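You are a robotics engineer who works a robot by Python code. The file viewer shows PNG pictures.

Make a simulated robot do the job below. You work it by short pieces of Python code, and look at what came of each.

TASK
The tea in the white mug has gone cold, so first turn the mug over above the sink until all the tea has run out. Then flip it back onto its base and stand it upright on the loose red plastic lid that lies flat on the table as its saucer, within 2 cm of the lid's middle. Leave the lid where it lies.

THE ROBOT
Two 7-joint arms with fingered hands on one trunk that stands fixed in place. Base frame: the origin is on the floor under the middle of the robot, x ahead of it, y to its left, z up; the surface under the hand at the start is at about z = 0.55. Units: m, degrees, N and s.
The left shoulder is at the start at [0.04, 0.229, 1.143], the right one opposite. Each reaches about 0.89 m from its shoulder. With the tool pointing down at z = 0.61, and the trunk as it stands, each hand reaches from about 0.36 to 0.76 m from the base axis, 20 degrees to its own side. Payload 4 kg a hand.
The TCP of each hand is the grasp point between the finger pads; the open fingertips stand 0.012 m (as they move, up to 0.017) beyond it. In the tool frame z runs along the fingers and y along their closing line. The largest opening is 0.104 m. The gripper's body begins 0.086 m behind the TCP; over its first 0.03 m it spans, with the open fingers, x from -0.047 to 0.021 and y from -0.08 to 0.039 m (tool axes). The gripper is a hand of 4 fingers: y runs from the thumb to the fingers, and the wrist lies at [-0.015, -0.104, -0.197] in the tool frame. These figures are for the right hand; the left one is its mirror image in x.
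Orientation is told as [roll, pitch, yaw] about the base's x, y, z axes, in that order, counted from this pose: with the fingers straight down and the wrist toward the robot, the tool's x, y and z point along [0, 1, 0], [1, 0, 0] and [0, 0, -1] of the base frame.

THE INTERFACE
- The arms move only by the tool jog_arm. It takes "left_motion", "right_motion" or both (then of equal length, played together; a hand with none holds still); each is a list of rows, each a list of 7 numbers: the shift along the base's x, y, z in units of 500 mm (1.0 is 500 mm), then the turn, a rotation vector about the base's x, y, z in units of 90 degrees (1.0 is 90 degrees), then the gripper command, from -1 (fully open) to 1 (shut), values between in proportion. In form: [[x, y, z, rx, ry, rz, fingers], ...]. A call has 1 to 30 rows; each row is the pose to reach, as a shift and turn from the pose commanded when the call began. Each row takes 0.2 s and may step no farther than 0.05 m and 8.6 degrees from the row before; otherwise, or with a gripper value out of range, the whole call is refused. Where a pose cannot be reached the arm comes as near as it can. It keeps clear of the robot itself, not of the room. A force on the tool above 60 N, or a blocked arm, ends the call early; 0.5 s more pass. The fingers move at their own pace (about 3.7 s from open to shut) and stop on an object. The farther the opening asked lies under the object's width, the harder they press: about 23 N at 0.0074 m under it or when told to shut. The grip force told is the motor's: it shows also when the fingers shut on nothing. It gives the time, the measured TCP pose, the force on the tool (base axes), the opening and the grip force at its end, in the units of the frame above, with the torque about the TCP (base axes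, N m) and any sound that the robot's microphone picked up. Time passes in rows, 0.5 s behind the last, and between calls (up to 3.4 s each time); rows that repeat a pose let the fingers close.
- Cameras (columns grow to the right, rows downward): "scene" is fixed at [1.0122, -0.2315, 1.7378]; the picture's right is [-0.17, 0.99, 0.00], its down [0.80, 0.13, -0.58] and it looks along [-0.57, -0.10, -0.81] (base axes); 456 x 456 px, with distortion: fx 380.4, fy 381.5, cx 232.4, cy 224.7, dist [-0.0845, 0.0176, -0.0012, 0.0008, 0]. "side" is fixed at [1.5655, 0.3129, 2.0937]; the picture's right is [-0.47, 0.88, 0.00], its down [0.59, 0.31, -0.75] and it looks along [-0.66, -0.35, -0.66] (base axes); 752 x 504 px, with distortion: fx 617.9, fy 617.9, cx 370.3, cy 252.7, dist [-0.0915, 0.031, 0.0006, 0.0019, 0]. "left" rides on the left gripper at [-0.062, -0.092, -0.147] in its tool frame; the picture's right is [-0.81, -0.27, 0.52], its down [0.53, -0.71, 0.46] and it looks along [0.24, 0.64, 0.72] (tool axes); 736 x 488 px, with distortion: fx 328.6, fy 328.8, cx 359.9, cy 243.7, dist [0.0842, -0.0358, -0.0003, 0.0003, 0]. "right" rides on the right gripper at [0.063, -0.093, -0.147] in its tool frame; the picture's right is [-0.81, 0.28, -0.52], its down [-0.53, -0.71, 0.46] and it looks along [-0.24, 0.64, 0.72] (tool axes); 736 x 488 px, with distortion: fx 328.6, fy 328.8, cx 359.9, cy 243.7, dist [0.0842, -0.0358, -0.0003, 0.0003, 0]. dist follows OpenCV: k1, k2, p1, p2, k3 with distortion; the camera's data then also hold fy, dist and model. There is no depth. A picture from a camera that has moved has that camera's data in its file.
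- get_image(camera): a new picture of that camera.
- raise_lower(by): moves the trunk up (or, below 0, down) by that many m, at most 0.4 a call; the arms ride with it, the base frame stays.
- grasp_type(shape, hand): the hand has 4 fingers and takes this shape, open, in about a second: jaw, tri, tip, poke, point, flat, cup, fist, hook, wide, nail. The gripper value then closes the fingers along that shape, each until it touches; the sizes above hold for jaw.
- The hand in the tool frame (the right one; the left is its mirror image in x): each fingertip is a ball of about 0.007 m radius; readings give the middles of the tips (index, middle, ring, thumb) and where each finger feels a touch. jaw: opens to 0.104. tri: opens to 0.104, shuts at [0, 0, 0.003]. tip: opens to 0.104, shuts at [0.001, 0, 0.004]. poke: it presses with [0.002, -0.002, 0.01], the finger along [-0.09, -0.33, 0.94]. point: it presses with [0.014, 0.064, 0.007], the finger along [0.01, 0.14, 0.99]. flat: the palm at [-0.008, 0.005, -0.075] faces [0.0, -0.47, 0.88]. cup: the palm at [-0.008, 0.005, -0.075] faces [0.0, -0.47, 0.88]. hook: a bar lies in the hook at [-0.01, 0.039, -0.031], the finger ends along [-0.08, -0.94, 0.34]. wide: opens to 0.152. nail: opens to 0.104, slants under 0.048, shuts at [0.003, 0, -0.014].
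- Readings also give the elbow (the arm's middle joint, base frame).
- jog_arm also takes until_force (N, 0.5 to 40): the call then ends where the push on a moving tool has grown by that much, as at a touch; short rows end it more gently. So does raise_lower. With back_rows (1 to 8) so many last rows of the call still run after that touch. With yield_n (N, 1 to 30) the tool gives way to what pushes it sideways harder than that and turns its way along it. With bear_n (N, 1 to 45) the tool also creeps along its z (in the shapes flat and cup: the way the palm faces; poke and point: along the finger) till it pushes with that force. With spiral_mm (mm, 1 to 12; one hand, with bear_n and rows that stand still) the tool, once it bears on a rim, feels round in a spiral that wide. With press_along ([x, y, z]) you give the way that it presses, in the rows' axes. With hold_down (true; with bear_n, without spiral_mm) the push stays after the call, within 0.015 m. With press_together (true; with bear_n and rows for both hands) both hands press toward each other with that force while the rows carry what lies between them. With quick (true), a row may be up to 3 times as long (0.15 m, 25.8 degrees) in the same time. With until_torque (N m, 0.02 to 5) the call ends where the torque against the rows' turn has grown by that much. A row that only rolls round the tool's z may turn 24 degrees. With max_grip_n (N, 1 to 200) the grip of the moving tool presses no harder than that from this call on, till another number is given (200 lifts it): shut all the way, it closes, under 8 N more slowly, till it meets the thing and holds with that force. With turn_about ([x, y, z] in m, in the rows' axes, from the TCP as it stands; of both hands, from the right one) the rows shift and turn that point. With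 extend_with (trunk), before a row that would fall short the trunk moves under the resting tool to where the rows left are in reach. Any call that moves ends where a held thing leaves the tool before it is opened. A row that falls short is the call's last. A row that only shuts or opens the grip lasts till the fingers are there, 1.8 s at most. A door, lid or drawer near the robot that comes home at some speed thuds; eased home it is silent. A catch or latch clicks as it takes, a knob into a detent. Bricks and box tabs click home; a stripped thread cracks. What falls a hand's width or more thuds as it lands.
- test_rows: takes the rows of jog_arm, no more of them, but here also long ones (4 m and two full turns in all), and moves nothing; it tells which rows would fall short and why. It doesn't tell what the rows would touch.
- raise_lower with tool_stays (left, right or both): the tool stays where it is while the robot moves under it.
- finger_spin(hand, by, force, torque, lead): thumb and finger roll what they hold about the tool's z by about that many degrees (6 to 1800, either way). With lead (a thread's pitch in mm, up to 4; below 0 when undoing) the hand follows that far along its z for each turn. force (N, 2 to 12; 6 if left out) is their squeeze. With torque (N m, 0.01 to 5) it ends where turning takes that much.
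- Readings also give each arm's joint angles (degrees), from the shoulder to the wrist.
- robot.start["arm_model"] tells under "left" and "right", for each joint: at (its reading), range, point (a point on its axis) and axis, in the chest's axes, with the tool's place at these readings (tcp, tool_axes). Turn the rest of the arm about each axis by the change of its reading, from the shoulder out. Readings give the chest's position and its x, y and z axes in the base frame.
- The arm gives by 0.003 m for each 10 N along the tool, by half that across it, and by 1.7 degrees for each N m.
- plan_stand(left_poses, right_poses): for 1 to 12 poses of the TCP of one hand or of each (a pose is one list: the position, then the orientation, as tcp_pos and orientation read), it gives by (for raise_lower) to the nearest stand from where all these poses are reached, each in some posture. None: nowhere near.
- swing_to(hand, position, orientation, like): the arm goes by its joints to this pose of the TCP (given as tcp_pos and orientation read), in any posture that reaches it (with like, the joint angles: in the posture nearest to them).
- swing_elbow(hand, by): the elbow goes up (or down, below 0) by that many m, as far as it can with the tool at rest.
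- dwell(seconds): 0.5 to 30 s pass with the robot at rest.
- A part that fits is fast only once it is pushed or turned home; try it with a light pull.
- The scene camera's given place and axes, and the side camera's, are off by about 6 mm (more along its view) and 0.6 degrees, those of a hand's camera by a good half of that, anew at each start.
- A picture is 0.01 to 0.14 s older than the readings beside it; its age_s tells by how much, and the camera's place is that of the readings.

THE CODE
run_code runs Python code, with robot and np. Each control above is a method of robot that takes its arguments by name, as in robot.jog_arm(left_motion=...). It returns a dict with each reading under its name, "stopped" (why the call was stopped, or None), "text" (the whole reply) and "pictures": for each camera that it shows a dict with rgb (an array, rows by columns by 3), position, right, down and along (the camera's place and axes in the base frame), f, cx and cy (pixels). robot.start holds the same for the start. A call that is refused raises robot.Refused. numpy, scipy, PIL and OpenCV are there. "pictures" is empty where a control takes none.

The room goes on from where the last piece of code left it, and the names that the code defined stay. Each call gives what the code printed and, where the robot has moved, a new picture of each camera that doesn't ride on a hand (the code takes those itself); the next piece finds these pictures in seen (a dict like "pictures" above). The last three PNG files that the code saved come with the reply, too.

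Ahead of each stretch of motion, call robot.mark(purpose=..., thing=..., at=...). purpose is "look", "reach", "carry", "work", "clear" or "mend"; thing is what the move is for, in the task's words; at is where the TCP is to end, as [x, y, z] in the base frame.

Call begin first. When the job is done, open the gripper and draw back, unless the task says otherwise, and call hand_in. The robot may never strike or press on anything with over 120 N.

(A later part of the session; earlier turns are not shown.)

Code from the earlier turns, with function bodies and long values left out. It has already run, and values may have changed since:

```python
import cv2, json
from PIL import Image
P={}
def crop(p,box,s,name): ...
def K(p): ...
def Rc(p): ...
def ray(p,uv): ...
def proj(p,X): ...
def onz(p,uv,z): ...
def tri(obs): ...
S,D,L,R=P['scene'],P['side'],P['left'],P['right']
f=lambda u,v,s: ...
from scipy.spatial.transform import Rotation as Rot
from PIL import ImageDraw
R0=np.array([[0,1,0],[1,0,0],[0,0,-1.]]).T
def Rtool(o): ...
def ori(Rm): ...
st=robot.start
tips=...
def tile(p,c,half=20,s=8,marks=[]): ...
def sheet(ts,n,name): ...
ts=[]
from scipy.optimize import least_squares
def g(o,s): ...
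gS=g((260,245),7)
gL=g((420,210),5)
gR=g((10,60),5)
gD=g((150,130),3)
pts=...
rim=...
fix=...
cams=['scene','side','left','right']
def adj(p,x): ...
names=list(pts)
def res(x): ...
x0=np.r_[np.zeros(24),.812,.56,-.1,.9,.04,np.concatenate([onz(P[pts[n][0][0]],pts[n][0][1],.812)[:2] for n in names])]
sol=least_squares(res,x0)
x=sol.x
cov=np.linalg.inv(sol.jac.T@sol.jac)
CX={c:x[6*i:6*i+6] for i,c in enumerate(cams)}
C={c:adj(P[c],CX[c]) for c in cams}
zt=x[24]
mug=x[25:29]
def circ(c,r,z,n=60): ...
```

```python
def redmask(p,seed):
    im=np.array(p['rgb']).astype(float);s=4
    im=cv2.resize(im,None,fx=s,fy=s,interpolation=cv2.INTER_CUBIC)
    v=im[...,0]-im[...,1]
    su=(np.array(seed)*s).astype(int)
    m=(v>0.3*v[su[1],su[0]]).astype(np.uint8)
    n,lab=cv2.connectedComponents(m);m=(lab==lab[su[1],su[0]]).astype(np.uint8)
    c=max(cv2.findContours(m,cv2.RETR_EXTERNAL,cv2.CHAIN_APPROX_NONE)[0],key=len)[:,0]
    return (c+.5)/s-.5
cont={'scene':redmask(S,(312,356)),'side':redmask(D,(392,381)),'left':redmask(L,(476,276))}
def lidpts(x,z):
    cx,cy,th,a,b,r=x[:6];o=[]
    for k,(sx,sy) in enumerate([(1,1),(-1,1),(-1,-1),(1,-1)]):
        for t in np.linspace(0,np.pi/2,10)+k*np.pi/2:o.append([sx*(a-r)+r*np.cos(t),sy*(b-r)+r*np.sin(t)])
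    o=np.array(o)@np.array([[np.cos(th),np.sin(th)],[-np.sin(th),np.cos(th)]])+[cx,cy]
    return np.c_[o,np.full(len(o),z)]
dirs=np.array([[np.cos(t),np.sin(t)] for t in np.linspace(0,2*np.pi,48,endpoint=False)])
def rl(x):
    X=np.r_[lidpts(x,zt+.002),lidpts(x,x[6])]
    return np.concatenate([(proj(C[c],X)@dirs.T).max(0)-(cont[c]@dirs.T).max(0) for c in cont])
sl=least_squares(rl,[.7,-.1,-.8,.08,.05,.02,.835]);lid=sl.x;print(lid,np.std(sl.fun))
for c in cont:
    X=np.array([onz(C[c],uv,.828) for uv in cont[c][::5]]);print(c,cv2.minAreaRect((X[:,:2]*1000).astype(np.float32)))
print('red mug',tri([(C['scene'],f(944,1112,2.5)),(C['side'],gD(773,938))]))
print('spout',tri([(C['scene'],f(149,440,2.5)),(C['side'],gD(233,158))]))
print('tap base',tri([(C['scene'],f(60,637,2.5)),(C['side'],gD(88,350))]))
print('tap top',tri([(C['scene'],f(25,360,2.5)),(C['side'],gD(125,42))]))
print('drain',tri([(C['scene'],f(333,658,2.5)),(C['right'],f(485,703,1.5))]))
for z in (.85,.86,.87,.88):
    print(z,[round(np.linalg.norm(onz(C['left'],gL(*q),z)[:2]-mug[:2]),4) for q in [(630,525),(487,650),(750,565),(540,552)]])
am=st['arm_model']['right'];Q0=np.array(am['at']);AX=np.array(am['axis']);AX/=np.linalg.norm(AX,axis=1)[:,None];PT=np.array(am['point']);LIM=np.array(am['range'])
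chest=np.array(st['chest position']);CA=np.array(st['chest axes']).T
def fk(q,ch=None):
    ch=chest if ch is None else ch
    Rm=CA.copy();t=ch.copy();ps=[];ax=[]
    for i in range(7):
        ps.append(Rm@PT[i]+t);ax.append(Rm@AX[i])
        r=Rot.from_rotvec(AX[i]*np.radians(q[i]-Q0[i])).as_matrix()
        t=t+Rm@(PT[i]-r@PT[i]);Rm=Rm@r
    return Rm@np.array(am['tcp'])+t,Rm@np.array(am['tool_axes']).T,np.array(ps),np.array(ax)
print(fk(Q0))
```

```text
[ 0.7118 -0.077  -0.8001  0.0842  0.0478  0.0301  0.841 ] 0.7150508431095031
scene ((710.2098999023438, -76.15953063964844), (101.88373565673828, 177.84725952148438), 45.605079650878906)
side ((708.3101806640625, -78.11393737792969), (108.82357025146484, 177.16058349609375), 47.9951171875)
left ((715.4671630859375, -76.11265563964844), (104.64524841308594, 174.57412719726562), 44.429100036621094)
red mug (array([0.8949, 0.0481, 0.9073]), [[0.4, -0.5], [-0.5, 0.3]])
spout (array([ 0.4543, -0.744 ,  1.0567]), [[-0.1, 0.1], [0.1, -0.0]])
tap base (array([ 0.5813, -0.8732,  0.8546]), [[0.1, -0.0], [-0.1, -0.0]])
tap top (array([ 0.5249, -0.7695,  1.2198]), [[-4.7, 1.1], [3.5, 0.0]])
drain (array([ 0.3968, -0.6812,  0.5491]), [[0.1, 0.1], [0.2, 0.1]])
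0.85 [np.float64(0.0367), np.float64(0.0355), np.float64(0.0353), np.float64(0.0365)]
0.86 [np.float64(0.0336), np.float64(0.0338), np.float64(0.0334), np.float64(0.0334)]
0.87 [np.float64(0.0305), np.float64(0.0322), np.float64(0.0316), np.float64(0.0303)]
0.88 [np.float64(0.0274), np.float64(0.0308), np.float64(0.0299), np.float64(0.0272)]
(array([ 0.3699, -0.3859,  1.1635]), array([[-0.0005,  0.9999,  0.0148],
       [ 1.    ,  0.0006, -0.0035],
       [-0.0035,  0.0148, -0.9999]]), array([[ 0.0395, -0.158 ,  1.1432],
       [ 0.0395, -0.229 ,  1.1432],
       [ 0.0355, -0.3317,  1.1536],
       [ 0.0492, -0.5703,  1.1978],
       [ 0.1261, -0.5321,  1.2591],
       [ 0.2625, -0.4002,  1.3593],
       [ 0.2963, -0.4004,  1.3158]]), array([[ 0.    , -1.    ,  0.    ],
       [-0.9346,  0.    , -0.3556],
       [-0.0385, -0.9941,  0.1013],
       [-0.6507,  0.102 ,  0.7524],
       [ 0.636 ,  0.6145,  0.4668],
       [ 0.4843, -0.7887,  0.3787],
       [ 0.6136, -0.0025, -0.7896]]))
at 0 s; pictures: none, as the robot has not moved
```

```python
p0,Rm0,_,_=fk(Q0);pS=np.array(st['right_tcp_pos']);RS=Rtool(st['right_orientation'])
dT=Rm0.T@(pS-p0);dR=Rm0.T@RS
def FK(q):
    p,Rm,ps,ax=fk(q);return p+Rm@dT,Rm@dR,ps,ax
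def Rg(phi,pit):
    a,b=np.radians([phi,pit]);h=np.array([np.cos(a),np.sin(a),0]);up=np.array([0,0,1.])
    z=h*np.cos(b)-up*np.sin(b);x=h*np.sin(b)+up*np.cos(b);return np.c_[x,np.cross(z,x),z]
def ik(p,Rm,q0,w=2e-4):
    def r(q):
        a,B,_,_=FK(q);return np.r_[a-p,.3*Rot.from_matrix(B@Rm.T).as_rotvec(),w*np.radians(q-q0)*10]
    s=least_squares(r,np.clip(q0,LIM[:,0]+2.1,LIM[:,1]-2.1),bounds=(LIM[:,0]+2,LIM[:,1]-2),x_scale=50);return s.x,np.linalg.norm(s.fun[:6])
def Rpour(phi,pit,tilt,off=30):
    a=np.radians(phi-off);return Rot.from_rotvec(np.radians(tilt)*np.array([np.cos(a),np.sin(a),0])).as_matrix()@Rg(phi,pit)
def track(poses,q,n=6,show=True):
    p,Rm,_,_=FK(q)
    for P1,R1 in poses:
        P1=np.array(P1,float);rv=Rot.from_matrix(R1@Rm.T).as_rotvec()
        for t in np.linspace(0,1,n+1)[1:]:
            q,e=ik(p+(P1-p)*t,Rot.from_rotvec(rv*t).as_matrix()@Rm,q)
        p,Rm=P1,R1;ps=FK(q)[2]
        if show:print(np.round(p,3),np.round(q),round(e,4),'elb',np.round(ps[3],2),'wr',np.round(ps[5],2),'cam',np.round(p+Rm@[.063,-.093,-.147],2))
    return q
qg=track([([.58,-.21,.93],Rg(92,25)),([.574,-.1,.875],Rg(92,25))],Q0)
for sgn in(-1,1):
  for phi in (40,10):
    print(sgn,phi)
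    track([([.56,-.14,.98],Rg(90,25)),([.41,-.57,.98],Rg(phi,25))]+[([.41,-.57,z],Rpour(phi,25,sgn*t)) for t,z in[(45,.98),(90,.98),(135,1.0),(160,1.03),(179,1.04)]],qg,4)
def rows(poses,g,p0,Rm0):
    gs=g if hasattr(g,'__len__') else [g]*len(poses)
    return [list(map(float,np.r_[(np.array(p)-p0)/.5,Rot.from_matrix(Rm@Rm0.T).as_rotvec()/(np.pi/2),gg])) for (p,Rm),gg in zip(poses,gs)]
r=robot.test_rows(right_motion=rows([([.58,-.21,.93],Rg(92,25)),([.574,-.1,.875],Rg(92,25))],-1,pS,RS));print(r)
```

```text
[ 0.58 -0.21  0.93] [-64. 114.  43. 108. 162.  -9.  -1.] 0.0598 elb [ 0.19 -0.54  1.19] wr [ 0.44 -0.39  1.06] cam [ 0.49 -0.32  1.05]
[ 0.574 -0.1    0.875] [-64. 145.  19. 107. 103.  35.  73.] 0.0339 elb [ 0.31 -0.42  1.24] wr [ 0.44 -0.3   0.98] cam [ 0.48 -0.21  0.99]
-1 40
[ 0.56 -0.14  0.98] [-51. 139.  15. 112.  96.  32.  83.] 0.0 elb [ 0.26 -0.45  1.29] wr [ 0.44 -0.33  1.05] cam [ 0.47 -0.25  1.1 ]
[ 0.41 -0.57  0.98] [-12. 131. -60. 115. 102.  56.  88.] 0.0 elb [ 0.1  -0.51  1.34] wr [ 0.19 -0.6   1.05] cam [ 0.27 -0.57  1.1 ]
[ 0.41 -0.57  0.98] [-17. 129. -58. 122. 121.  73.  30.] 0.0 elb [ 0.11 -0.51  1.33] wr [ 0.18 -0.55  1.02] cam [ 0.26 -0.49  1.05]
[ 0.41 -0.57  0.98] [-25. 122. -52. 120. 118.  93. -18.] 0.0 elb [ 0.12 -0.53  1.28] wr [ 0.18 -0.54  0.97] cam [ 0.25 -0.48  0.95]
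[ 0.41 -0.57  1.  ] [-32. 119. -47. 112. 106. 104. -58.] 0.0 elb [ 0.13 -0.54  1.25] wr [ 0.18 -0.57  0.94] cam [ 0.26 -0.53  0.9 ]
[ 0.41 -0.57  1.03] [-34. 122. -49. 108. 100. 109. -77.] 0.0 elb [ 0.15 -0.53  1.27] wr [ 0.19 -0.6   0.96] cam [ 0.27 -0.58  0.91]
[ 0.41 -0.57  1.04] [-37. 124. -49. 104.  96. 110. -92.] 0.0 elb [ 0.16 -0.53  1.27] wr [ 0.19 -0.62  0.97] cam [ 0.28 -0.62  0.92]
-1 10
[ 0.56 -0.14  0.98] [-51. 139.  15. 112.  96.  32.  83.] 0.0 elb [ 0.26 -0.45  1.29] wr [ 0.44 -0.33  1.05] cam [ 0.47 -0.25  1.1 ]
[ 0.41 -0.57  0.98] [-19. 137. -49. 134. 153.  65.  65.] 0.0 elb [ 0.14 -0.48  1.36] wr [ 0.2  -0.48  1.05] cam [ 0.29 -0.5   1.1 ]
[ 0.41 -0.57  0.98] [ 10. 113. -55. 137. 161.  80. -15.] 0.0 elb [ 0.04 -0.56  1.25] wr [ 0.22 -0.44  1.02] cam [ 0.31 -0.43  1.05]
[ 0.41 -0.57  0.98] [ -2. 104. -48. 133. 144.  96. -57.] 0.0 elb [ 0.06 -0.57  1.2 ] wr [ 0.22 -0.43  0.97] cam [ 0.32 -0.41  0.95]
[ 0.41 -0.57  1.  ] [-11. 104. -46. 127. 125.  98. -94.] 0.0 elb [ 0.07 -0.57  1.2 ] wr [ 0.21 -0.45  0.94] cam [ 0.3  -0.46  0.9 ]
[ 0.41 -0.57  1.03] [ -15.  113.  -47.  127.  120.   97. -109.] 0.0 elb [ 0.09 -0.56  1.25] wr [ 0.2  -0.48  0.96] cam [ 0.28 -0.51  0.91]
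[ 0.41 -0.57  1.04] [ -18.  118.  -49.  125.  116.   97. -120.] 0.0 elb [ 0.1  -0.54  1.27] wr [ 0.19 -0.5   0.97] cam [ 0.27 -0.55  0.92]
1 40
[ 0.56 -0.14  0.98] [-51. 139.  15. 112.  96.  32.  83.] 0.0 elb [ 0.26 -0.45  1.29] wr [ 0.44 -0.33  1.05] cam [ 0.47 -0.25  1.1 ]
[ 0.41 -0.57  0.98] [-12. 131. -60. 115. 102.  56.  88.] 0.0 elb [ 0.1  -0.51  1.34] wr [ 0.19 -0.6   1.05] cam [ 0.27 -0.57  1.1 ]
[ 0.41 -0.57  0.98] [-20. 127. -58. 103.  81.  64. 147.] 0.0 elb [ 0.12 -0.52  1.32] wr [ 0.19 -0.65  1.04] cam [ 0.28 -0.66  1.08]
[ 0.41 -0.57  0.98] [-45. 128. -51. 105.  90.  93. 170.] 0.0693 elb [ 0.19 -0.52  1.27] wr [ 0.17 -0.62  0.97] cam [ 0.29 -0.71  1.01]
[ 0.41 -0.57  1.  ] [ 137.  128. -134.   93.  162.  -56.  113.] 0.0 elb [-0.08 -0.51  0.98] wr [ 0.2  -0.67  0.96] cam [ 0.29 -0.7   0.93]
[ 0.41 -0.57  1.03] [ 142.  134. -131.   99.  162.  -51.  139.] 0.0 elb [-0.08 -0.49  0.96] wr [ 0.19 -0.64  0.97] cam [ 0.28 -0.66  0.93]
[ 0.41 -0.57  1.04] [ 144.  139. -131.  104.  162.  -44.  157.] 0.0 elb [-0.09 -0.47  0.94] wr [ 0.19 -0.62  0.97] cam [ 0.28 -0.62  0.92]
1 10
[ 0.56 -0.14  0.98] [-51. 139.  15. 112.  96.  32.  83.] 0.0 elb [ 0.26 -0.45  1.29] wr [ 0.44 -0.33  1.05] cam [ 0.47 -0.25  1.1 ]
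[ 0.41 -0.57  0.98] [-19. 137. -49. 134. 153.  65.  65.] 0.0 elb [ 0.14 -0.48  1.36] wr [ 0.2  -0.48  1.05] cam [ 0.29 -0.5   1.1 ]
[ 0.41 -0.57  0.98] [  0. 126. -62. 127. 126.  48. 111.] 0.0 elb [ 0.05 -0.52  1.33] wr [ 0.18 -0.53  1.04] cam [ 0.26 -0.58  1.08]
[ 0.41 -0.57  0.98] [  9. 117. -70. 119. 102.  54. 163.] 0.0 elb [ 0.03 -0.55  1.27] wr [ 0.17 -0.56  0.99] cam [ 0.24 -0.63  1.01]
[ 0.41 -0.57  1.  ] [ 139.  145. -134.  118.  132.  -16.  132.] 0.0 elb [-0.12 -0.44  0.92] wr [ 0.18 -0.55  0.96] cam [ 0.24 -0.62  0.93]
[ 0.41 -0.57  1.03] [ 140.  145. -136.  122.  162.   -8.  125.] 0.0009 elb [-0.12 -0.44  0.92] wr [ 0.19 -0.53  0.97] cam [ 0.26 -0.58  0.93]
[ 0.41 -0.57  1.04] [ 143.  145. -137.  126.  134.    3.  170.] 0.0154 elb [-0.11 -0.44  0.91] wr [ 0.2  -0.5   0.99] cam [ 0.27 -0.55  0.92]
{'stopped': None, 'text': 'right hand would fall short: row 1, 2 (row 1: joint 1, 5 at its end (1 is at the shoulder); short by 0.052 m and 10.0 degrees; another posture of the arm reaches the last pose; with extend_with the robot looks for a place from which the rows are in reach)\nright fingertips at the last pose, as now bent (base frame): [[0.63, -0.095, 0.88], [0.631, -0.101, 0.864], [0.632, -0.111, 0.85], [0.513, -0.102, 0.875]]', 'right hand would fall short': 'row 1, 2 (row 1: joint 1, 5 at its end (1 is at the shoulder); short by 0.052 m and 10.0 degrees; another posture of the arm reaches the last pose; with extend_with the robot looks for a place from which the rows are in reach)', 'right fingertips at the last pose, as now bent (base frame)': [[0.63, -0.095, 0.88], [0.631, -0.101, 0.864], [0.632, -0.111, 0.85], [0.513, -0.102, 0.875]], 'pictures': {}}
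at 0 s; pictures: scene, side
```

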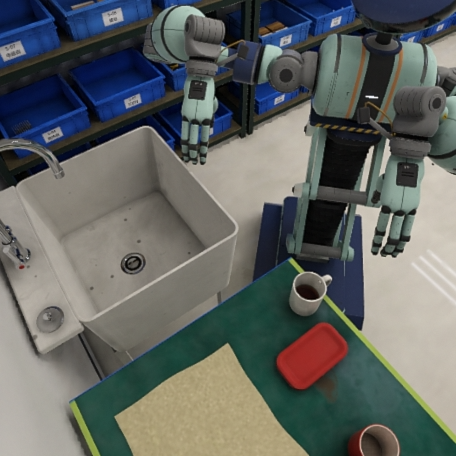

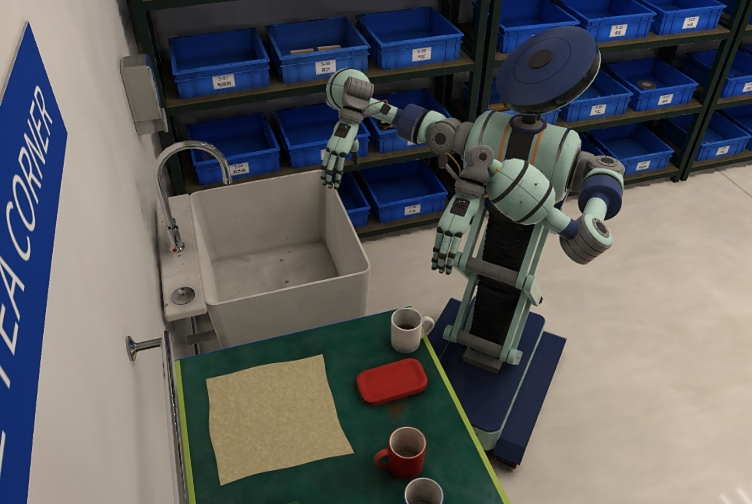

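```python
import time
def rod(a,t):
    Kx=np.array([[0,-a[2],a[1]],[a[2],0,-a[0]],[-a[1],a[0],0]]);return np.eye(3)+np.sin(t)*Kx+(1-np.cos(t))*Kx@Kx
TCP=np.array(am['tcp']);TA=np.array(am['tool_axes']).T
DZ=0.
def FK(q):
    Rm=CA.copy();t=chest+[0,0,DZ];ps=np.zeros((7,3));ax=np.zeros((7,3))
    for i in range(7):
        ps[i]=Rm@PT[i]+t;ax[i]=Rm@AX[i];r=rod(AX[i],np.radians(q[i]-Q0[i]))
        t=t+Rm@(PT[i]-r@PT[i]);Rm=Rm@r
    Rt=Rm@TA;return Rm@TCP+t+Rt@dT,Rt@dR,ps,ax
def ik(p,Rm,q0,it=40,m=2):
    q=np.array(q0,float)
    for k in range(it):
        a,B,ps,ax=FK(q);e=np.r_[p-a,.3*cv2.Rodrigues(Rm@B.T)[0][:,0]]
        if np.linalg.norm(e)<2e-4:break
        J=np.r_[np.cross(ax,a-ps).T,.3*ax.T]
        for _ in range(2):
            dq=J.T@np.linalg.solve(J@J.T+2e-4*np.eye(6),e)
            bad=((q<=LIM[:,0]+m+1e-6)&(dq<0))|((q>=LIM[:,1]-m-1e-6)&(dq>0))
            if not bad.any():break
            J[:,bad]=0
        dq=np.degrees(dq);dq*=min(1,15/max(1e-9,abs(dq).max()));q=np.clip(q+dq,LIM[:,0]+m,LIM[:,1]-m)
    return q,np.linalg.norm(e)
rng=np.random.default_rng(0)
def allsol(p,Rm,n=150):
    out=[]
    for i in range(n):
        q,e=ik(np.array(p),Rm,rng.uniform(LIM[:,0],LIM[:,1]),60)
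        if e<1e-3 and all(abs(q-o).max()>18 for o in out):out.append(q)
    return sorted(out,key=lambda q:(q[5]>0,q[1]))
for DZ in (0,.12):
    print('DZ',DZ)
    for q in allsol([.574,-.1,.875],Rg(92,25)):
        a,B,ps,ax=FK(q);J=np.r_[np.cross(ax,a-ps).T,.3*ax.T]
        print(np.round(q),'elb',np.round(ps[3],2),'fa',np.round(ps[4],2),'wr',np.round(ps[5],2),round(np.linalg.svd(J)[1][-1],3))
DZ=0
def ld(i,j):
    n=np.cross(AX[i],AX[j]);return round(abs((PT[j]-PT[i])@n)/np.linalg.norm(n),4),round(np.degrees(np.arccos(AX[i]@AX[j])))
print([ld(i,i+1) for i in range(6)])
```

```text
DZ 0
[ 19.  -5.  16. 101.  53. -82.  17.] elb [ 0.18 -0.21  0.83] fa [ 0.28 -0.23  0.85] wr [ 0.46 -0.29  0.95] 0.138
[ 16.  15.  -2. 101.  65. -64.  28.] elb [ 0.16 -0.31  0.83] fa [ 0.27 -0.31  0.85] wr [ 0.46 -0.29  0.95] 0.112
[ 22.  36. -25. 101.  77. -41.  38.] elb [ 0.17 -0.42  0.89] fa [ 0.27 -0.39  0.89] wr [ 0.46 -0.29  0.95] 0.076
[  98.   47. -137.  101.  -88.  -22. -110.] elb [ 0.29 -0.46  1.15] fa [ 0.36 -0.42  1.09] wr [ 0.46 -0.29  0.95] 0.042
[ 33.  47. -45. 101.  85. -27.  42.] elb [ 0.19 -0.47  0.94] fa [ 0.29 -0.42  0.93] wr [ 0.46 -0.29  0.95] 0.05
[ 50.  54. -71. 101.  97. -12.  41.] elb [ 0.22 -0.49  1.01] fa [ 0.31 -0.44  0.98] wr [ 0.46 -0.29  0.95] 0.025
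[  77.   55. -107.  101. -115.   -5.  -95.] elb [ 0.25 -0.49  1.08] fa [ 0.33 -0.44  1.04] wr [ 0.46 -0.29  0.95] 0.027
[  71.   55.  -98.  101. -156.   -3.  -56.] elb [ 0.25 -0.5   1.07] fa [ 0.33 -0.45  1.02] wr [ 0.46 -0.29  0.95] 0.06
[ 68.  56. -94. 101. 161.  -3. -15.] elb [ 0.24 -0.5   1.06] fa [ 0.32 -0.45  1.02] wr [ 0.46 -0.29  0.95] 0.062
[ 66.  56. -92. 101. 139.  -3.   6.] elb [ 0.24 -0.5   1.05] fa [ 0.32 -0.45  1.01] wr [ 0.46 -0.29  0.95] 0.046
[ 63.  56. -88. 101. 121.  -4.  23.] elb [ 0.24 -0.5   1.05] fa [ 0.32 -0.45  1.01] wr [ 0.46 -0.29  0.95] 0.031
[  19.   -7.   17.  101. -129.   84. -164.] elb [ 0.18 -0.2   0.83] fa [ 0.28 -0.23  0.85] wr [ 0.46 -0.29  0.95] 0.139
[  19.   28.  -16.  101. -107.   50. -145.] elb [ 0.17 -0.38  0.86] fa [ 0.27 -0.36  0.87] wr [ 0.46 -0.29  0.95] 0.091
[  33.   47.  -45.  101.  -95.   26. -138.] elb [ 0.19 -0.47  0.95] fa [ 0.29 -0.43  0.93] wr [ 0.46 -0.29  0.95] 0.049
[  94.   49. -131.  101.   89.   18.   71.] elb [ 0.28 -0.47  1.14] fa [ 0.36 -0.43  1.08] wr [ 0.46 -0.29  0.95] 0.036
[  77.   55. -107.  101.   67.    6.   83.] elb [ 0.25 -0.49  1.09] fa [ 0.33 -0.44  1.04] wr [ 0.46 -0.29  0.95] 0.026
[  53.   55.  -75.  101.  -80.   10. -140.] elb [ 0.22 -0.49  1.02] fa [ 0.31 -0.44  0.99] wr [ 0.46 -0.29  0.95] 0.023
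[  72.   55. -100.  101.   41.    3.  107.] elb [ 0.25 -0.5   1.07] fa [ 0.33 -0.45  1.03] wr [ 0.46 -0.29  0.95] 0.046
[ 70.  56. -97. 101.   8.   2. 139.] elb [ 0.24 -0.5   1.06] fa [ 0.33 -0.45  1.02] wr [ 0.46 -0.29  0.95] 0.067
[ 68.  56. -94. 101. -24.   3. 170.] elb [ 0.24 -0.5   1.06] fa [ 0.32 -0.45  1.02] wr [ 0.46 -0.29  0.95] 0.058
[  65.   56.  -91.  101.  -47.    3. -168.] elb [ 0.24 -0.5   1.05] fa [ 0.32 -0.45  1.01] wr [ 0.46 -0.29  0.95] 0.04
DZ 0.12
[ 84. -18. 143.  85. -35. -90. -77.] elb [ 0.37 -0.14  1.21] fa [ 0.42 -0.18  1.12] wr [ 0.46 -0.29  0.95] 0.133
[ 21. -18.  36.  85.  44. -84. -12.] elb [ 0.18 -0.14  0.96] fa [ 0.28 -0.18  0.94] wr [ 0.46 -0.29  0.95] 0.129
[ 13.   2.   8.  85.  65. -65.   3.] elb [ 0.14 -0.25  0.93] fa [ 0.25 -0.26  0.92] wr [ 0.46 -0.29  0.95] 0.108
[ 14.  22. -15.  85.  82. -45.  10.] elb [ 0.15 -0.35  0.96] fa [ 0.25 -0.34  0.93] wr [ 0.46 -0.29  0.95] 0.079
[ 20.  33. -34.  85.  96. -31.  10.] elb [ 0.16 -0.4   0.99] fa [ 0.26 -0.38  0.96] wr [ 0.46 -0.29  0.95] 0.06
[  84.   35. -144.   85.  -89.  -38. -107.] elb [ 0.33 -0.41  1.21] fa [ 0.39 -0.39  1.13] wr [ 0.46 -0.29  0.95] 0.069
[ 30.  42. -53.  85. 117. -19.   2.] elb [ 0.19 -0.44  1.04] fa [ 0.28 -0.41  0.99] wr [ 0.46 -0.29  0.95] 0.053
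[ 37.  45. -66.  85. 139. -13. -13.] elb [ 0.21 -0.45  1.06] fa [ 0.3  -0.42  1.01] wr [ 0.46 -0.29  0.95] 0.062
[  68.   45. -113.   85. -114.  -20.  -99.] elb [ 0.28 -0.45  1.15] fa [ 0.35 -0.42  1.08] wr [ 0.46 -0.29  0.95] 0.05
[ 43.  46. -75.  85. 162. -11. -33.] elb [ 0.22 -0.46  1.08] fa [ 0.31 -0.42  1.03] wr [ 0.46 -0.29  0.95] 0.079
[  57.   47.  -97.   85. -137.  -14.  -83.] elb [ 0.25 -0.46  1.12] fa [ 0.33 -0.42  1.06] wr [ 0.46 -0.29  0.95] 0.057
[  51.   47.  -87.   85. -160.  -11.  -65.] elb [ 0.24 -0.46  1.1 ] fa [ 0.32 -0.42  1.04] wr [ 0.46 -0.29  0.95] 0.074
[ 85. -18. 145.  85. 144.  90. 102.] elb [ 0.37 -0.14  1.21] fa [ 0.42 -0.18  1.12] wr [ 0.46 -0.29  0.95] 0.132
[  20.  -17.   34.   85. -135.   83.  170.] elb [ 0.18 -0.15  0.96] fa [ 0.27 -0.19  0.93] wr [ 0.46 -0.29  0.95] 0.128
[  14.   21.  -15.   85.  -98.   45. -170.] elb [ 0.14 -0.35  0.96] fa [ 0.25 -0.34  0.93] wr [ 0.46 -0.29  0.95] 0.081
[  85.   34. -145.   85.   92.   38.   73.] elb [ 0.33 -0.41  1.21] fa [ 0.39 -0.38  1.13] wr [ 0.46 -0.29  0.95] 0.07
[  21.   35.  -36.   85.  -82.   29. -170.] elb [ 0.17 -0.41  1.  ] fa [ 0.26 -0.39  0.97] wr [ 0.46 -0.29  0.95] 0.059
[  72.   43. -121.   85.   74.   24.   77.] elb [ 0.29 -0.45  1.17] fa [ 0.36 -0.41  1.09] wr [ 0.46 -0.29  0.95] 0.052
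[ 39.  46. -69.  85. -34.  12. 160.] elb [ 0.21 -0.46  1.07] fa [ 0.3  -0.42  1.02] wr [ 0.46 -0.29  0.95] 0.068
[  59.   47. -100.   85.   48.   15.   93.] elb [ 0.26 -0.46  1.13] fa [ 0.33 -0.42  1.06] wr [ 0.46 -0.29  0.95] 0.054
[ 46.  47. -80.  85.  -2.  11. 134.] elb [ 0.23 -0.46  1.09] fa [ 0.31 -0.42  1.03] wr [ 0.46 -0.29  0.95] 0.085
[ 51.  47. -87.  85.  19.  11. 116.] elb [ 0.24 -0.46  1.1 ] fa [ 0.32 -0.42  1.04] wr [ 0.46 -0.29  0.95] 0.074
[(np.float64(0.0), 90), (np.float64(0.0), 90), (np.float64(0.0304), 90), (np.float64(0.0305), 90), (np.float64(0.0), 90), (np.float64(0.0001), 90)]
at 0 s; pictures: none, as the robot has not moved
```

```python
print('label',tri([(C['scene'],f(332,255,2.5)),(C['side'],(334,156))]))
print('label2',tri([(C['scene'],f(132,340,2.5)),(C['side'],gD(268,115))]))
print('label3',tri([(C['scene'],f(280,45,2.5)),(C['side'],(326,67))]))
print('label4',tri([(C['scene'],f(698,248,2.5)),(C['side'],gD(787,240))]))
def track(poses,q,n=12,show=True):
    p,Rm,_,_=FK(q)
    for P1,R1 in poses:
        P1=np.array(P1,float);rv=Rot.from_matrix(R1@Rm.T).as_rotvec();em=0
        for t in np.linspace(0,1,n+1)[1:]:
            q,e=ik(p+(P1-p)*t,Rot.from_rotvec(rv*t).as_matrix()@Rm,q);em=max(e,em)
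        p,Rm=P1,R1;ps=FK(q)[2]
        if show:print(np.round(p,3),np.round(q),round(em,4),'elb',np.round(ps[3],2),'wr',np.round(ps[5],2),'cam',np.round(p+Rm@[.063,-.093,-.147],2))
    return q
DZ=.15
for pit,phg,php in[(30,92,60),(30,92,75),(25,92,60)]:
    print('---',pit,phg,php)
    path=[([.57,-.21,.94],Rg(phg,pit)),([.574,-.1,.878],Rg(phg,pit)),([.56,-.14,.99],Rg(phg,pit)),([.37,-.58,1.0],Rg(php,pit))]
    seq=[(45,1.0),(90,1.0),(135,1.03),(175,1.07)]
    path+=[([.37,-.58,z],Rpour(php,pit,-t)) for t,z in seq+seq[-2::-1]+[(0,1.0)]]
    path+=[([.71,-.075,.96],Rg(80,pit)),([.712,-.072,.895],Rg(80,pit))]
    track(path,Q0)
    print(robot.test_rows(right_motion=rows([(np.array(p)-[0,0,DZ],Rm) for p,Rm in path],-1,pS,RS))['text'])
```

```text
label (array([-0.6442, -1.0533,  0.429 ]), [[-0.1, 0.3], [0.2, -0.3]])
label2 (array([-0.1297, -1.2188,  0.6122]), [[0.0, -0.0], [-0.0, 0.0]])
label3 (array([-0.5034, -0.9871,  0.9696]), [[0.1, 0.2], [-0.0, -0.2]])
label4 (array([ 0.3018, -0.22  ,  1.1352]), [[3.0, 33.7], [2.0, -28.6]])
--- 30 92 60
[ 0.57 -0.21  0.94] [ 14.  37. -14.  87.  92. -48.   9.] 0.0001 elb [ 0.14 -0.43  1.03] wr [ 0.45 -0.4   1.03] cam [ 0.48 -0.31  1.07]
[ 0.574 -0.1    0.878] [ 16.  25. -22.  83.  81. -39.  11.] 0.0002 elb [ 0.15 -0.36  1.  ] wr [ 0.46 -0.29  0.96] cam [ 0.48 -0.2   1.01]
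[ 0.56 -0.14  0.99] [ 16.  36. -18. 101.  77. -46.  30.] 0.0002 elb [ 0.15 -0.42  1.03] wr [ 0.44 -0.33  1.08] cam [ 0.47 -0.24  1.12]
[ 0.37 -0.58  1.  ] [-36.  44.  49.  90. 114. -56.   0.] 0.0 elb [-0.08 -0.48  1.09] wr [ 0.17 -0.68  1.09] cam [ 0.24 -0.62  1.13]
[ 0.37 -0.58  1.  ] [-28.  27.  54.  98. 109. -49. -44.] 0.0 elb [-0.08 -0.41  1.02] wr [ 0.14 -0.63  1.05] cam [ 0.2  -0.55  1.07]
[ 0.37 -0.58  1.  ] [ -13.   14.   61.   92.  117.  -64. -102.] 0.0 elb [-0.02 -0.34  0.97] wr [ 0.14 -0.62  0.98] cam [ 0.19 -0.53  0.97]
[ 0.37 -0.58  1.03] [  -3.   16.   67.   79.  124.  -86. -148.] 0.0 elb [ 0.03 -0.35  0.97] wr [ 0.15 -0.65  0.96] cam [ 0.22 -0.59  0.92]
[ 0.37 -0.58  1.07] [  14.   19.   80.   76.  109. -113. -170.] 0.0257 elb [ 0.12 -0.37  0.99] wr [ 0.17 -0.68  1.  ] cam [ 0.27 -0.66  0.94]
[ 0.37 -0.58  1.03] [  11.   12.   82.   79.  106. -101. -141.] 0.0157 elb [ 0.11 -0.33  0.97] wr [ 0.15 -0.65  0.96] cam [ 0.22 -0.59  0.92]
[ 0.37 -0.58  1.  ] [  7.   7.  80.  92.  95. -86. -95.] 0.0 elb [ 0.09 -0.3   0.96] wr [ 0.14 -0.62  0.98] cam [ 0.19 -0.53  0.97]
[ 0.37 -0.58  1.  ] [  3.  13.  75.  98.  79. -84. -41.] 0.0 elb [ 0.07 -0.33  0.96] wr [ 0.14 -0.63  1.05] cam [ 0.2  -0.55  1.07]
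[ 0.37 -0.58  1.  ] [  3.  24.  70.  90.  73. -97.   3.] 0.0 elb [ 0.07 -0.39  0.99] wr [ 0.17 -0.68  1.09] cam [ 0.24 -0.62  1.13]
[ 0.71  -0.075  0.96 ] [ 33. -13.  21.  71.  35. -61.   6.] 0.0001 elb [ 0.25 -0.16  1.03] wr [ 0.56 -0.23  1.05] cam [ 0.6  -0.15  1.09]
[ 0.712 -0.072  0.895] [ 33. -11.  22.  58.  42. -53.  -4.] 0.0001 elb [ 0.25 -0.17  1.02] wr [ 0.56 -0.23  0.98] cam [ 0.6  -0.15  1.02]
right hand would fall short: row 1, 2, 3, 4 (row 1: joint 1, 5 at its end (1 is at the shoulder); short by 0.111 m and 15.0 degrees; another posture of the arm reaches the last pose; with extend_with the robot looks for a place from which the rows are in reach)
right fingertips at the last pose, as now bent (base frame): [[0.768, -0.078, 0.75], [0.768, -0.086, 0.734], [0.766, -0.098, 0.722], [0.653, -0.062, 0.745]]
--- 30 92 75
[ 0.57 -0.21  0.94] [ 14.  37. -14.  87.  92. -48.   9.] 0.0001 elb [ 0.14 -0.43  1.03] wr [ 0.45 -0.4   1.03] cam [ 0.48 -0.31  1.07]
[ 0.574 -0.1    0.878] [ 16.  25. -22.  83.  81. -39.  11.] 0.0002 elb [ 0.15 -0.36  1.  ] wr [ 0.46 -0.29  0.96] cam [ 0.48 -0.2   1.01]
[ 0.56 -0.14  0.99] [ 16.  36. -18. 101.  77. -46.  30.] 0.0002 elb [ 0.15 -0.42  1.03] wr [ 0.44 -0.33  1.08] cam [ 0.47 -0.24  1.12]
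[ 0.37 -0.58  1.  ] [-27.  52.  43.  75. 121. -72. -12.] 0.0 elb [-0.03 -0.51  1.11] wr [ 0.2  -0.72  1.09] cam [ 0.26 -0.65  1.13]
[ 0.37 -0.58  1.  ] [-23.  35.  52.  84. 117. -67. -53.] 0.0 elb [-0.05 -0.45  1.04] wr [ 0.16 -0.68  1.05] cam [ 0.2  -0.59  1.07]
[ 0.37 -0.58  1.  ] [ -11.   25.   59.   77.  122.  -80. -103.] 0.0 elb [-0.   -0.4   0.99] wr [ 0.15 -0.67  0.98] cam [ 0.19 -0.58  0.97]
[ 0.37 -0.58  1.03] [   0.   27.   63.   63.  126. -101. -147.] 0.0 elb [ 0.06 -0.41  1.  ] wr [ 0.18 -0.7   0.96] cam [ 0.23 -0.62  0.92]
[ 0.37 -0.58  1.07] [   7.   29.   66.   67.  123. -113. -170.] 0.0422 elb [ 0.09 -0.42  1.01] wr [ 0.2  -0.71  1.01] cam [ 0.29 -0.69  0.94]
[ 0.37 -0.58  1.03] [   0.   27.   62.   63.  127. -101. -147.] 0.0327 elb [ 0.05 -0.41  1.  ] wr [ 0.18 -0.7   0.96] cam [ 0.23 -0.62  0.92]
[ 0.37 -0.58  1.  ] [ -11.   25.   59.   77.  123.  -79. -103.] 0.0 elb [-0.  -0.4  1. ] wr [ 0.15 -0.67  0.98] cam [ 0.19 -0.58  0.97]
[ 0.37 -0.58  1.  ] [-23.  36.  52.  84. 118. -66. -54.] 0.0 elb [-0.05 -0.45  1.04] wr [ 0.16 -0.68  1.05] cam [ 0.2  -0.59  1.07]
[ 0.37 -0.58  1.  ] [-28.  53.  42.  75. 123. -71. -13.] 0.0 elb [-0.03 -0.51  1.11] wr [ 0.2  -0.72  1.09] cam [ 0.26 -0.65  1.13]
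[ 0.71  -0.075  0.96 ] [ 37.  21. -34.  71.  64. -32.  39.] 0.0002 elb [ 0.26 -0.34  1.05] wr [ 0.56 -0.23  1.05] cam [ 0.6  -0.15  1.09]
[ 0.712 -0.072  0.895] [ 36.  17. -34.  58.  77. -26.  20.] 0.0002 elb [ 0.26 -0.31  1.04] wr [ 0.56 -0.23  0.98] cam [ 0.6  -0.15  1.02]
right hand would fall short: row 1, 2, 3, 4, 8 (row 1: joint 1, 5 at its end (1 is at the shoulder); short by 0.111 m and 15.0 degrees; another posture of the arm reaches the last pose; with extend_with the robot looks for a place from which the rows are in reach)
right fingertips at the last pose, as now bent (base frame): [[0.768, -0.078, 0.75], [0.768, -0.086, 0.734], [0.766, -0.098, 0.722], [0.653, -0.062, 0.745]]
--- 25 92 60
[ 0.57 -0.21  0.94] [ 13.  32.  -9.  84.  95. -52.   6.] 0.0001 elb [ 0.14 -0.41  1.02] wr [ 0.45 -0.4   1.01] cam [ 0.48 -0.32  1.06]
[ 0.574 -0.1    0.878] [ 14.  21. -17.  80.  87. -43.   4.] 0.0002 elb [ 0.15 -0.35  0.99] wr [ 0.46 -0.29  0.95] cam [ 0.48 -0.21  1.  ]
[ 0.56 -0.14  0.99] [ 14.  32. -14.  98.  82. -48.  25.] 0.0002 elb [ 0.14 -0.41  1.01] wr [ 0.44 -0.33  1.06] cam [ 0.47 -0.25  1.11]
[ 0.37 -0.58  1.  ] [-31.  41.  49.  87. 115. -60.  -1.] 0.0 elb [-0.07 -0.47  1.08] wr [ 0.17 -0.68  1.07] cam [ 0.24 -0.63  1.12]
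[ 0.37 -0.58  1.  ] [-24.  27.  55.  94. 111. -56. -45.] 0.0 elb [-0.06 -0.41  1.02] wr [ 0.15 -0.64  1.04] cam [ 0.2  -0.56  1.07]
[ 0.37 -0.58  1.  ] [-12.  17.  62.  89. 117. -68. -98.] 0.0 elb [-0.01 -0.36  0.98] wr [ 0.14 -0.63  0.99] cam [ 0.19 -0.55  0.97]
[ 0.37 -0.58  1.03] [  -3.   18.   67.   79.  121.  -88. -143.] 0.0 elb [ 0.03 -0.36  0.98] wr [ 0.15 -0.66  0.97] cam [ 0.22 -0.59  0.93]
[ 0.37 -0.58  1.07] [  13.   21.   79.   75.  107. -113. -170.] 0.0119 elb [ 0.12 -0.38  0.99] wr [ 0.17 -0.69  1.01] cam [ 0.26 -0.66  0.95]
[ 0.37 -0.58  1.03] [  10.   15.   80.   79.  105. -101. -138.] 0.0021 elb [ 0.1  -0.34  0.97] wr [ 0.15 -0.66  0.97] cam [ 0.22 -0.59  0.93]
[ 0.37 -0.58  1.  ] [  6.  11.  78.  89.  96. -88. -92.] 0.0 elb [ 0.08 -0.32  0.96] wr [ 0.14 -0.63  0.99] cam [ 0.19 -0.55  0.97]
[ 0.37 -0.58  1.  ] [  2.  15.  74.  94.  84. -85. -41.] 0.0 elb [ 0.06 -0.35  0.97] wr [ 0.15 -0.64  1.04] cam [ 0.2  -0.56  1.07]
[ 0.37 -0.58  1.  ] [  1.  24.  69.  87.  79. -94.   4.] 0.0 elb [ 0.06 -0.4   0.99] wr [ 0.17 -0.68  1.07] cam [ 0.24 -0.63  1.12]
[ 0.71  -0.075  0.96 ] [ 33. -11.  20.  69.  42. -59.   5.] 0.0001 elb [ 0.25 -0.17  1.02] wr [ 0.56 -0.24  1.03] cam [ 0.6  -0.16  1.08]
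[ 0.712 -0.072  0.895] [ 33. -10.  22.  55.  50. -52.  -7.] 0.0001 elb [ 0.25 -0.18  1.02] wr [ 0.56 -0.24  0.97] cam [ 0.6  -0.16  1.01]
right hand would fall short: row 1, 2, 3, 4 (row 1: joint 1, 5 at its end (1 is at the shoulder); short by 0.123 m and 18.0 degrees; another posture of the arm reaches the last pose; with extend_with the robot looks for a place from which the rows are in reach)
right fingertips at the last pose, as now bent (base frame): [[0.768, -0.079, 0.75], [0.768, -0.085, 0.734], [0.766, -0.096, 0.72], [0.653, -0.061, 0.745]]
at 0 s; pictures: scene, side
```

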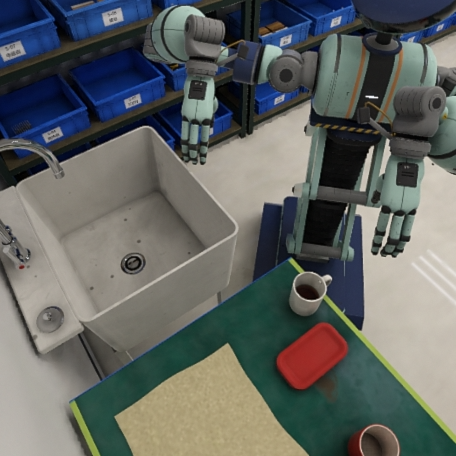

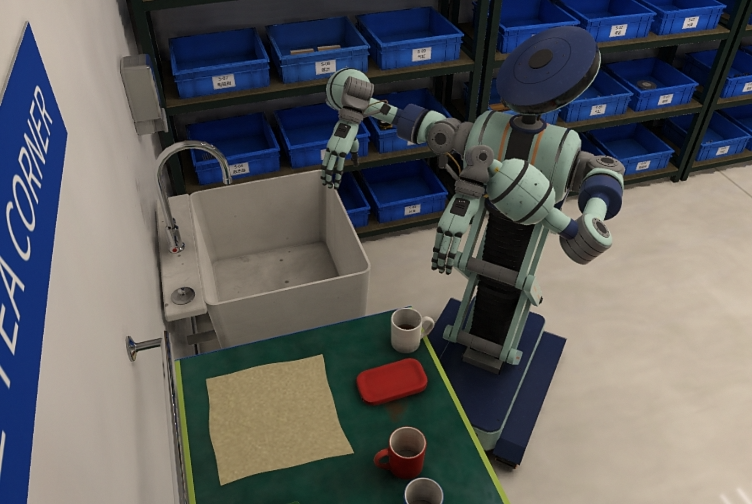

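```python
HA=FK(Q0)[1].T@FK(Q0)[3][6];print(HA)
def Rp(psi,pit,tilt,off=10):
    Rm=Rpour(0,pit,tilt,off);h=Rm@HA
    return rod([0,0,1],np.radians(psi)-np.arctan2(h[1],h[0]))@Rm
out=[]
for DZ in (.08,.12):
  for pit in (25,):
    qg,_=ik(np.array([.574,-.1,.878]),Rg(92,pit),[16,28,-22,88,85,-39,15])
    for xy in ([.38,-.56],[.44,-.56],[.40,-.62],[.33,-.62]):
      for psi in (-15,0,15):
        for sg,off in((-1,10),(1,-10)):
          q=track([([.56,-.14,.99],Rg(92,pit)),(xy+[1.0],Rp(psi,pit,0))],qg,8,False);mm=999
          for t,z in[(45,1.0),(90,1.01),(135,1.05),(172,1.08)]:
              q=track([(xy+[z],Rp(psi,pit,sg*t,off))],q,6,False);mm=min(mm,np.minimum(q-LIM[:,0],LIM[:,1]-q).min())
          print(DZ,xy,psi,sg,round(mm),np.round(q),np.round(FK(q)[2][3],2))
```

```text
[0.0006 0.6122 0.7907]
0.08 [0.38, -0.56] -15 -1 19 [-28.  14.  43. 125. -31.  11. -34.] [-0.1  -0.33  0.92]
0.08 [0.38, -0.56] -15 1 2 [  54.  -11.  106.  130.   57. -104.  170.] [ 0.31 -0.19  1.01]
0.08 [0.38, -0.56] 0 -1 4 [   4.   -1.   71.  117.  100.  -65. -168.] [ 0.07 -0.25  0.88]
0.08 [0.38, -0.56] 0 1 2 [  50.   -4.  105.  120.   62. -113.  170.] [ 0.3  -0.23  1.  ]
0.08 [0.38, -0.56] 15 -1 8 [   6.    7.   74.  107.  107.  -81. -164.] [ 0.08 -0.3   0.89]
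0.08 [0.38, -0.56] 15 1 2 [-37.  30.  53. 111. 144. -42. 163.] [-0.12 -0.42  0.98]
0.08 [0.44, -0.56] -15 -1 25 [-19.  17.  37. 119. -44.   7. -25.] [-0.04 -0.35  0.91]
0.08 [0.44, -0.56] -15 1 2 [ 47. -16.  92. 125.  56. -88. 170.] [ 0.29 -0.16  0.99]
0.08 [0.44, -0.56] 0 -1 2 [   8.    1.   64.  112.   95.  -60. -170.] [ 0.1  -0.26  0.88]
0.08 [0.44, -0.56] 0 1 2 [  56.   -4.  101.  117.   53. -113.  170.] [ 0.32 -0.23  1.02]
0.08 [0.44, -0.56] 15 -1 4 [   9.   10.   66.  102.  104.  -74. -168.] [ 0.1  -0.31  0.89]
0.08 [0.44, -0.56] 15 1 2 [-31.  38.  44. 107. 147. -35. 159.] [-0.08 -0.46  0.99]
0.08 [0.4, -0.62] -15 -1 17 [-28.  24.  43. 114.  -6.  13. -52.] [-0.08 -0.39  0.94]
0.08 [0.4, -0.62] -15 1 2 [  52.   -3.  101.  119.   54. -100.  170.] [ 0.31 -0.24  1.01]
0.08 [0.4, -0.62] 0 -1 2 [   8.    8.   72.  105.  100.  -67. -170.] [ 0.1  -0.31  0.89]
0.08 [0.4, -0.62] 0 1 2 [  52.    6.  102.  109.   56. -113.  170.] [ 0.3  -0.29  1.01]
0.08 [0.4, -0.62] 15 -1 4 [   9.   17.   73.   93.  108.  -81. -168.] [ 0.1  -0.36  0.91]
0.08 [0.4, -0.62] 15 1 4 [-30.  37.  53.  98. 144. -48. 163.] [-0.08 -0.45  0.99]
0.08 [0.33, -0.62] -15 -1 3 [   4.   -2.   78.  119.   97.  -58. -169.] [ 0.07 -0.25  0.88]
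0.08 [0.33, -0.62] -15 1 2 [  55.    3.  111.  123.   56. -113.  170.] [ 0.31 -0.28  1.02]
0.08 [0.33, -0.62] 0 -1 6 [   5.    6.   81.  109.  104.  -74. -166.] [ 0.07 -0.3   0.89]
0.08 [0.33, -0.62] 0 1 2 [  43.    7.  106.  109.   68. -113.  170.] [ 0.26 -0.3   0.97]
0.08 [0.33, -0.62] 15 -1 8 [   6.   16.   82.   97.  111.  -88. -164.] [ 0.07 -0.35  0.9 ]
0.08 [0.33, -0.62] 15 1 2 [-35.  30.  62. 101. 143. -56. 166.] [-0.11 -0.42  0.98]
0.12 [0.38, -0.56] -15 -1 21 [-26.  10.  42. 119. -28.  18. -40.] [-0.09 -0.31  0.95]
0.12 [0.38, -0.56] -15 1 2 [ 40. -15. 100. 125.  66. -92. 170.] [ 0.26 -0.17  1.  ]
0.12 [0.38, -0.56] 0 -1 2 [  22.   -6.   87.  113.   90.  -87. -170.] [ 0.17 -0.22  0.94]
0.12 [0.38, -0.56] 0 1 2 [  45.   -4.  106.  116.   65. -113.  170.] [ 0.28 -0.23  1.01]
0.12 [0.38, -0.56] 15 -1 2 [   8.    5.   76.  102.  106.  -86. -170.] [ 0.09 -0.29  0.93]
0.12 [0.38, -0.56] 15 1 2 [-31.  26.  51. 107. 139. -48. 161.] [-0.1 -0.4  1. ]
0.12 [0.44, -0.56] -15 -1 30 [-17.  12.  38. 114. -40.  15. -34.] [-0.03 -0.32  0.94]
0.12 [0.44, -0.56] -15 1 2 [ 35. -17.  87. 120.  64. -78. 169.] [ 0.24 -0.16  0.99]
0.12 [0.44, -0.56] 0 -1 2 [   7.   -3.   64.  110.   95.  -63. -170.] [ 0.09 -0.24  0.92]
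0.12 [0.44, -0.56] 0 1 2 [  45.   -6.   97.  113.   62. -104.  170.] [ 0.28 -0.22  1.01]
0.12 [0.44, -0.56] 15 -1 2 [  25.    3.   82.   98.   90.  -95. -170.] [ 0.19 -0.28  0.96]
0.12 [0.44, -0.56] 15 1 2 [-25.  32.  43. 102. 139. -42. 159.] [-0.06 -0.43  1.  ]
0.12 [0.4, -0.62] -15 -1 19 [-26.  22.  41. 109.  -5.  19. -56.] [-0.08 -0.38  0.97]
0.12 [0.4, -0.62] -15 1 2 [ 40.  -6.  96. 115.  64. -89. 170.] [ 0.26 -0.22  1.  ]
0.12 [0.4, -0.62] 0 -1 2 [  15.    3.   79.  102.   95.  -77. -170.] [ 0.13 -0.27  0.93]
0.12 [0.4, -0.62] 0 1 2 [  47.    6.  104.  106.   60. -113.  170.] [ 0.28 -0.29  1.03]
0.12 [0.4, -0.62] 15 -1 2 [  27.   13.   89.   89.   90. -103. -170.] [ 0.19 -0.33  0.97]
0.12 [0.4, -0.62] 15 1 2 [-30.  36.  49.  93. 148. -50. 155.] [-0.08 -0.45  1.02]
0.12 [0.33, -0.62] -15 -1 2 [   9.   -6.   83.  115.   94.  -66. -170.] [ 0.1  -0.22  0.92]
0.12 [0.33, -0.62] -15 1 2 [  47.    1.  112.  119.   62. -109.  170.] [ 0.28 -0.26  1.02]
0.12 [0.33, -0.62] 0 -1 2 [  20.    4.   94.  104.   94.  -93. -170.] [ 0.16 -0.28  0.94]
0.12 [0.33, -0.62] 0 1 2 [-36.  21.  57. 109. 139. -39. 159.] [-0.13 -0.37  1.  ]
0.12 [0.33, -0.62] 15 -1 2 [   5.   14.   82.   92.  112.  -90. -170.] [ 0.07 -0.34  0.94]
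0.12 [0.33, -0.62] 15 1 2 [-35.  29.  58.  97. 146. -58. 159.] [-0.11 -0.42  1.02]
at 0 s; pictures: none, as the robot has not moved
```

```python
DZ=.10;PIT=26;PHI=94
RG=Rg(PHI,PIT);G=np.r_[mug[:2],.878]+RG[:,2]*.008
PRE=G-RG[:,2]*.115
qp,e=ik(PRE,RG,[14,36,-14,90,90,-48,12]);print(G,PRE,ori(RG),qp,e)
hp=np.array([[x,y,z] for x in(-.047,.024) for y in(-.068,.074) for z in(-.129,.011)])
for t in np.linspace(0,1,11):
    a,B,ps,ax=FK(Q0+(qp-Q0)*t);H=a+hp@B.T
    print(round(t,1),a,'low',round(H[:,2].min(),3),'ymax',round(H[:,1].max(),3),'elb',ps[3],'wr',ps[5])
```

```text
[ 0.5737 -0.0977  0.8745] [ 0.5809 -0.2008  0.9249] [64.  0.  4.] [ 18.0892  35.5955 -12.8986  86.1156  95.1064 -52.1419  10.7212] 1.6773588698536795e-05
0.0 [ 0.3859 -0.3846  1.2578] low 1.247 ymax -0.36 elb [ 0.0492 -0.5703  1.2978] wr [ 0.2625 -0.4002  1.4593]
0.1 [ 0.4113 -0.3827  1.2365] low 1.219 ymax -0.355 elb [ 0.0633 -0.5734  1.2624] wr [ 0.2894 -0.4316  1.4335]
0.2 [ 0.4367 -0.3793  1.2123] low 1.188 ymax -0.348 elb [ 0.0771 -0.5723  1.2267] wr [ 0.3166 -0.4585  1.4003]
0.3 [ 0.4618 -0.3734  1.1847] low 1.154 ymax -0.341 elb [ 0.0903 -0.5671  1.1912] wr [ 0.3436 -0.4793  1.3604]
0.4 [ 0.486  -0.3644  1.1538] low 1.118 ymax -0.331 elb [ 0.1027 -0.5577  1.1563] wr [ 0.3695 -0.4931  1.3148]
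0.5 [ 0.5088 -0.3512  1.1197] low 1.08 ymax -0.318 elb [ 0.1144 -0.5442  1.1223] wr [ 0.3939 -0.499   1.2648]
0.6 [ 0.5297 -0.3331  1.0829] low 1.04 ymax -0.301 elb [ 0.125  -0.5269  1.0899] wr [ 0.4161 -0.4962  1.2116]
0.7 [ 0.5479 -0.3094  1.044 ] low 0.998 ymax -0.279 elb [ 0.1346 -0.506   1.0593] wr [ 0.4354 -0.4845  1.1569]
0.8 [ 0.563  -0.2796  1.004 ] low 0.957 ymax -0.251 elb [ 0.143  -0.4816  1.0309] wr [ 0.4514 -0.4639  1.1021]
0.9 [ 0.5741 -0.2434  0.9639] low 0.917 ymax -0.216 elb [ 0.1501 -0.4542  1.0052] wr [ 0.4634 -0.4347  1.0488]
1.0 [ 0.5809 -0.2008  0.9249] low 0.878 ymax -0.175 elb [ 0.1559 -0.424   0.9824] wr [ 0.4713 -0.3974  0.9985]
at 0 s; pictures: none, as the robot has not moved
```

```python
robot.mark(purpose='reach',thing='white mug',at=G.tolist())
r=robot.raise_lower(by=.10);print(r['stopped'],r['chest position'],r['chest axes'],r['right_tcp_pos'])
r=robot.swing_to(hand='right',position=PRE.tolist(),orientation=ori(RG).tolist(),like=qp.tolist());print(r['text'])
def cam(c): return adj(robot.get_image(camera=c)['pictures'][c],CX[c])
def overlay(p,X,name,s=1.5,box=None):
    im=Image.fromarray(np.array(p['rgb']).astype(np.uint8));box=box or (0,0,im.width,im.height)
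    im=im.crop(box);im=im.resize((int(im.width*s),int(im.height*s)),Image.BICUBIC);d=ImageDraw.Draw(im)
    if X is not None:
        for u,v in (proj(p,X)+.5-box[:2])*s: d.ellipse((u-1.5,v-1.5,u+1.5,v+1.5),fill=(255,0,255))
    im.save(name)
def tipsof(r): return np.array(r['right_tcp_pos'])+np.array(r['right_fingertips'])@Rtool(r['right_orientation']).T
R1,L1,S1=cam('right'),cam('left'),cam('scene')
X=np.r_[circ(mug,.04,mug[2]),circ(mug,.04,zt),tipsof(r),lidpts(lid,lid[6])]
overlay(R1,X,'a.png');overlay(L1,X,'b.png',3,(380,150,736,488));overlay(S1,X,'c.png',4,(130,130,380,400))
```

```text
None [0.0168, -0.0003, 1.2443] [[0.9999, 0.0, -0.0139], [0.0, 1.0, 0.0002], [0.0139, -0.0002, 0.9999]] [0.3874, -0.385, 1.2586]
t: 5.6
left_tcp_pos: [0.5594, -0.0228, 1.2677]
left_orientation: [0.1, 0.1, 0.1]
left_force: [-0.4, -0.3, 0.4]
left_wrist_torque: [0.01, 0.02, -0.01]
left_opening: 0.1036
left_gripper_force: 0.0
left_shape: jaw
left_fingertips: [[-0.0061, 0.0578, 0.0025], [0.0104, 0.0591, 0.0043], [0.0283, 0.0594, -0.0005], [0.0, -0.0591, 0.0027]]
left_joint angles: [95.9, 8.0, -57.8, 89.3, 55.1, -112.7, 64.9]
left_elbow: [0.381, 0.2508, 1.2977]
right_tcp_pos: [0.5815, -0.201, 0.9255]
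right_orientation: [63.8, 0.2, 4.0]
right_force: [0.3, -0.8, -0.7]
right_wrist_torque: [-0.01, 0.02, -0.02]
right_opening: 0.1039
right_gripper_force: 0.0
right_shape: jaw
right_fingertips: [[0.0054, 0.0586, 0.0035], [-0.011, 0.0593, 0.0037], [-0.0276, 0.0589, -0.0004], [-0.0005, -0.0586, 0.0013]]
right_joint angles: [18.8, 34.2, -12.0, 86.4, 93.0, -53.7, 11.5]
right_elbow: [0.1636, -0.4182, 0.9819]
trunk travel left (down, up): [-0.449, 0.058]
chest position: [0.0164, -0.0002, 1.2444]
chest axes: [[0.9999, 0.0, -0.0136], [0.0, 1.0, 0.0001], [0.0136, -0.0001, 0.9999]]
at 6 s; pictures: scene, side, a.png, b.png, c.png
```

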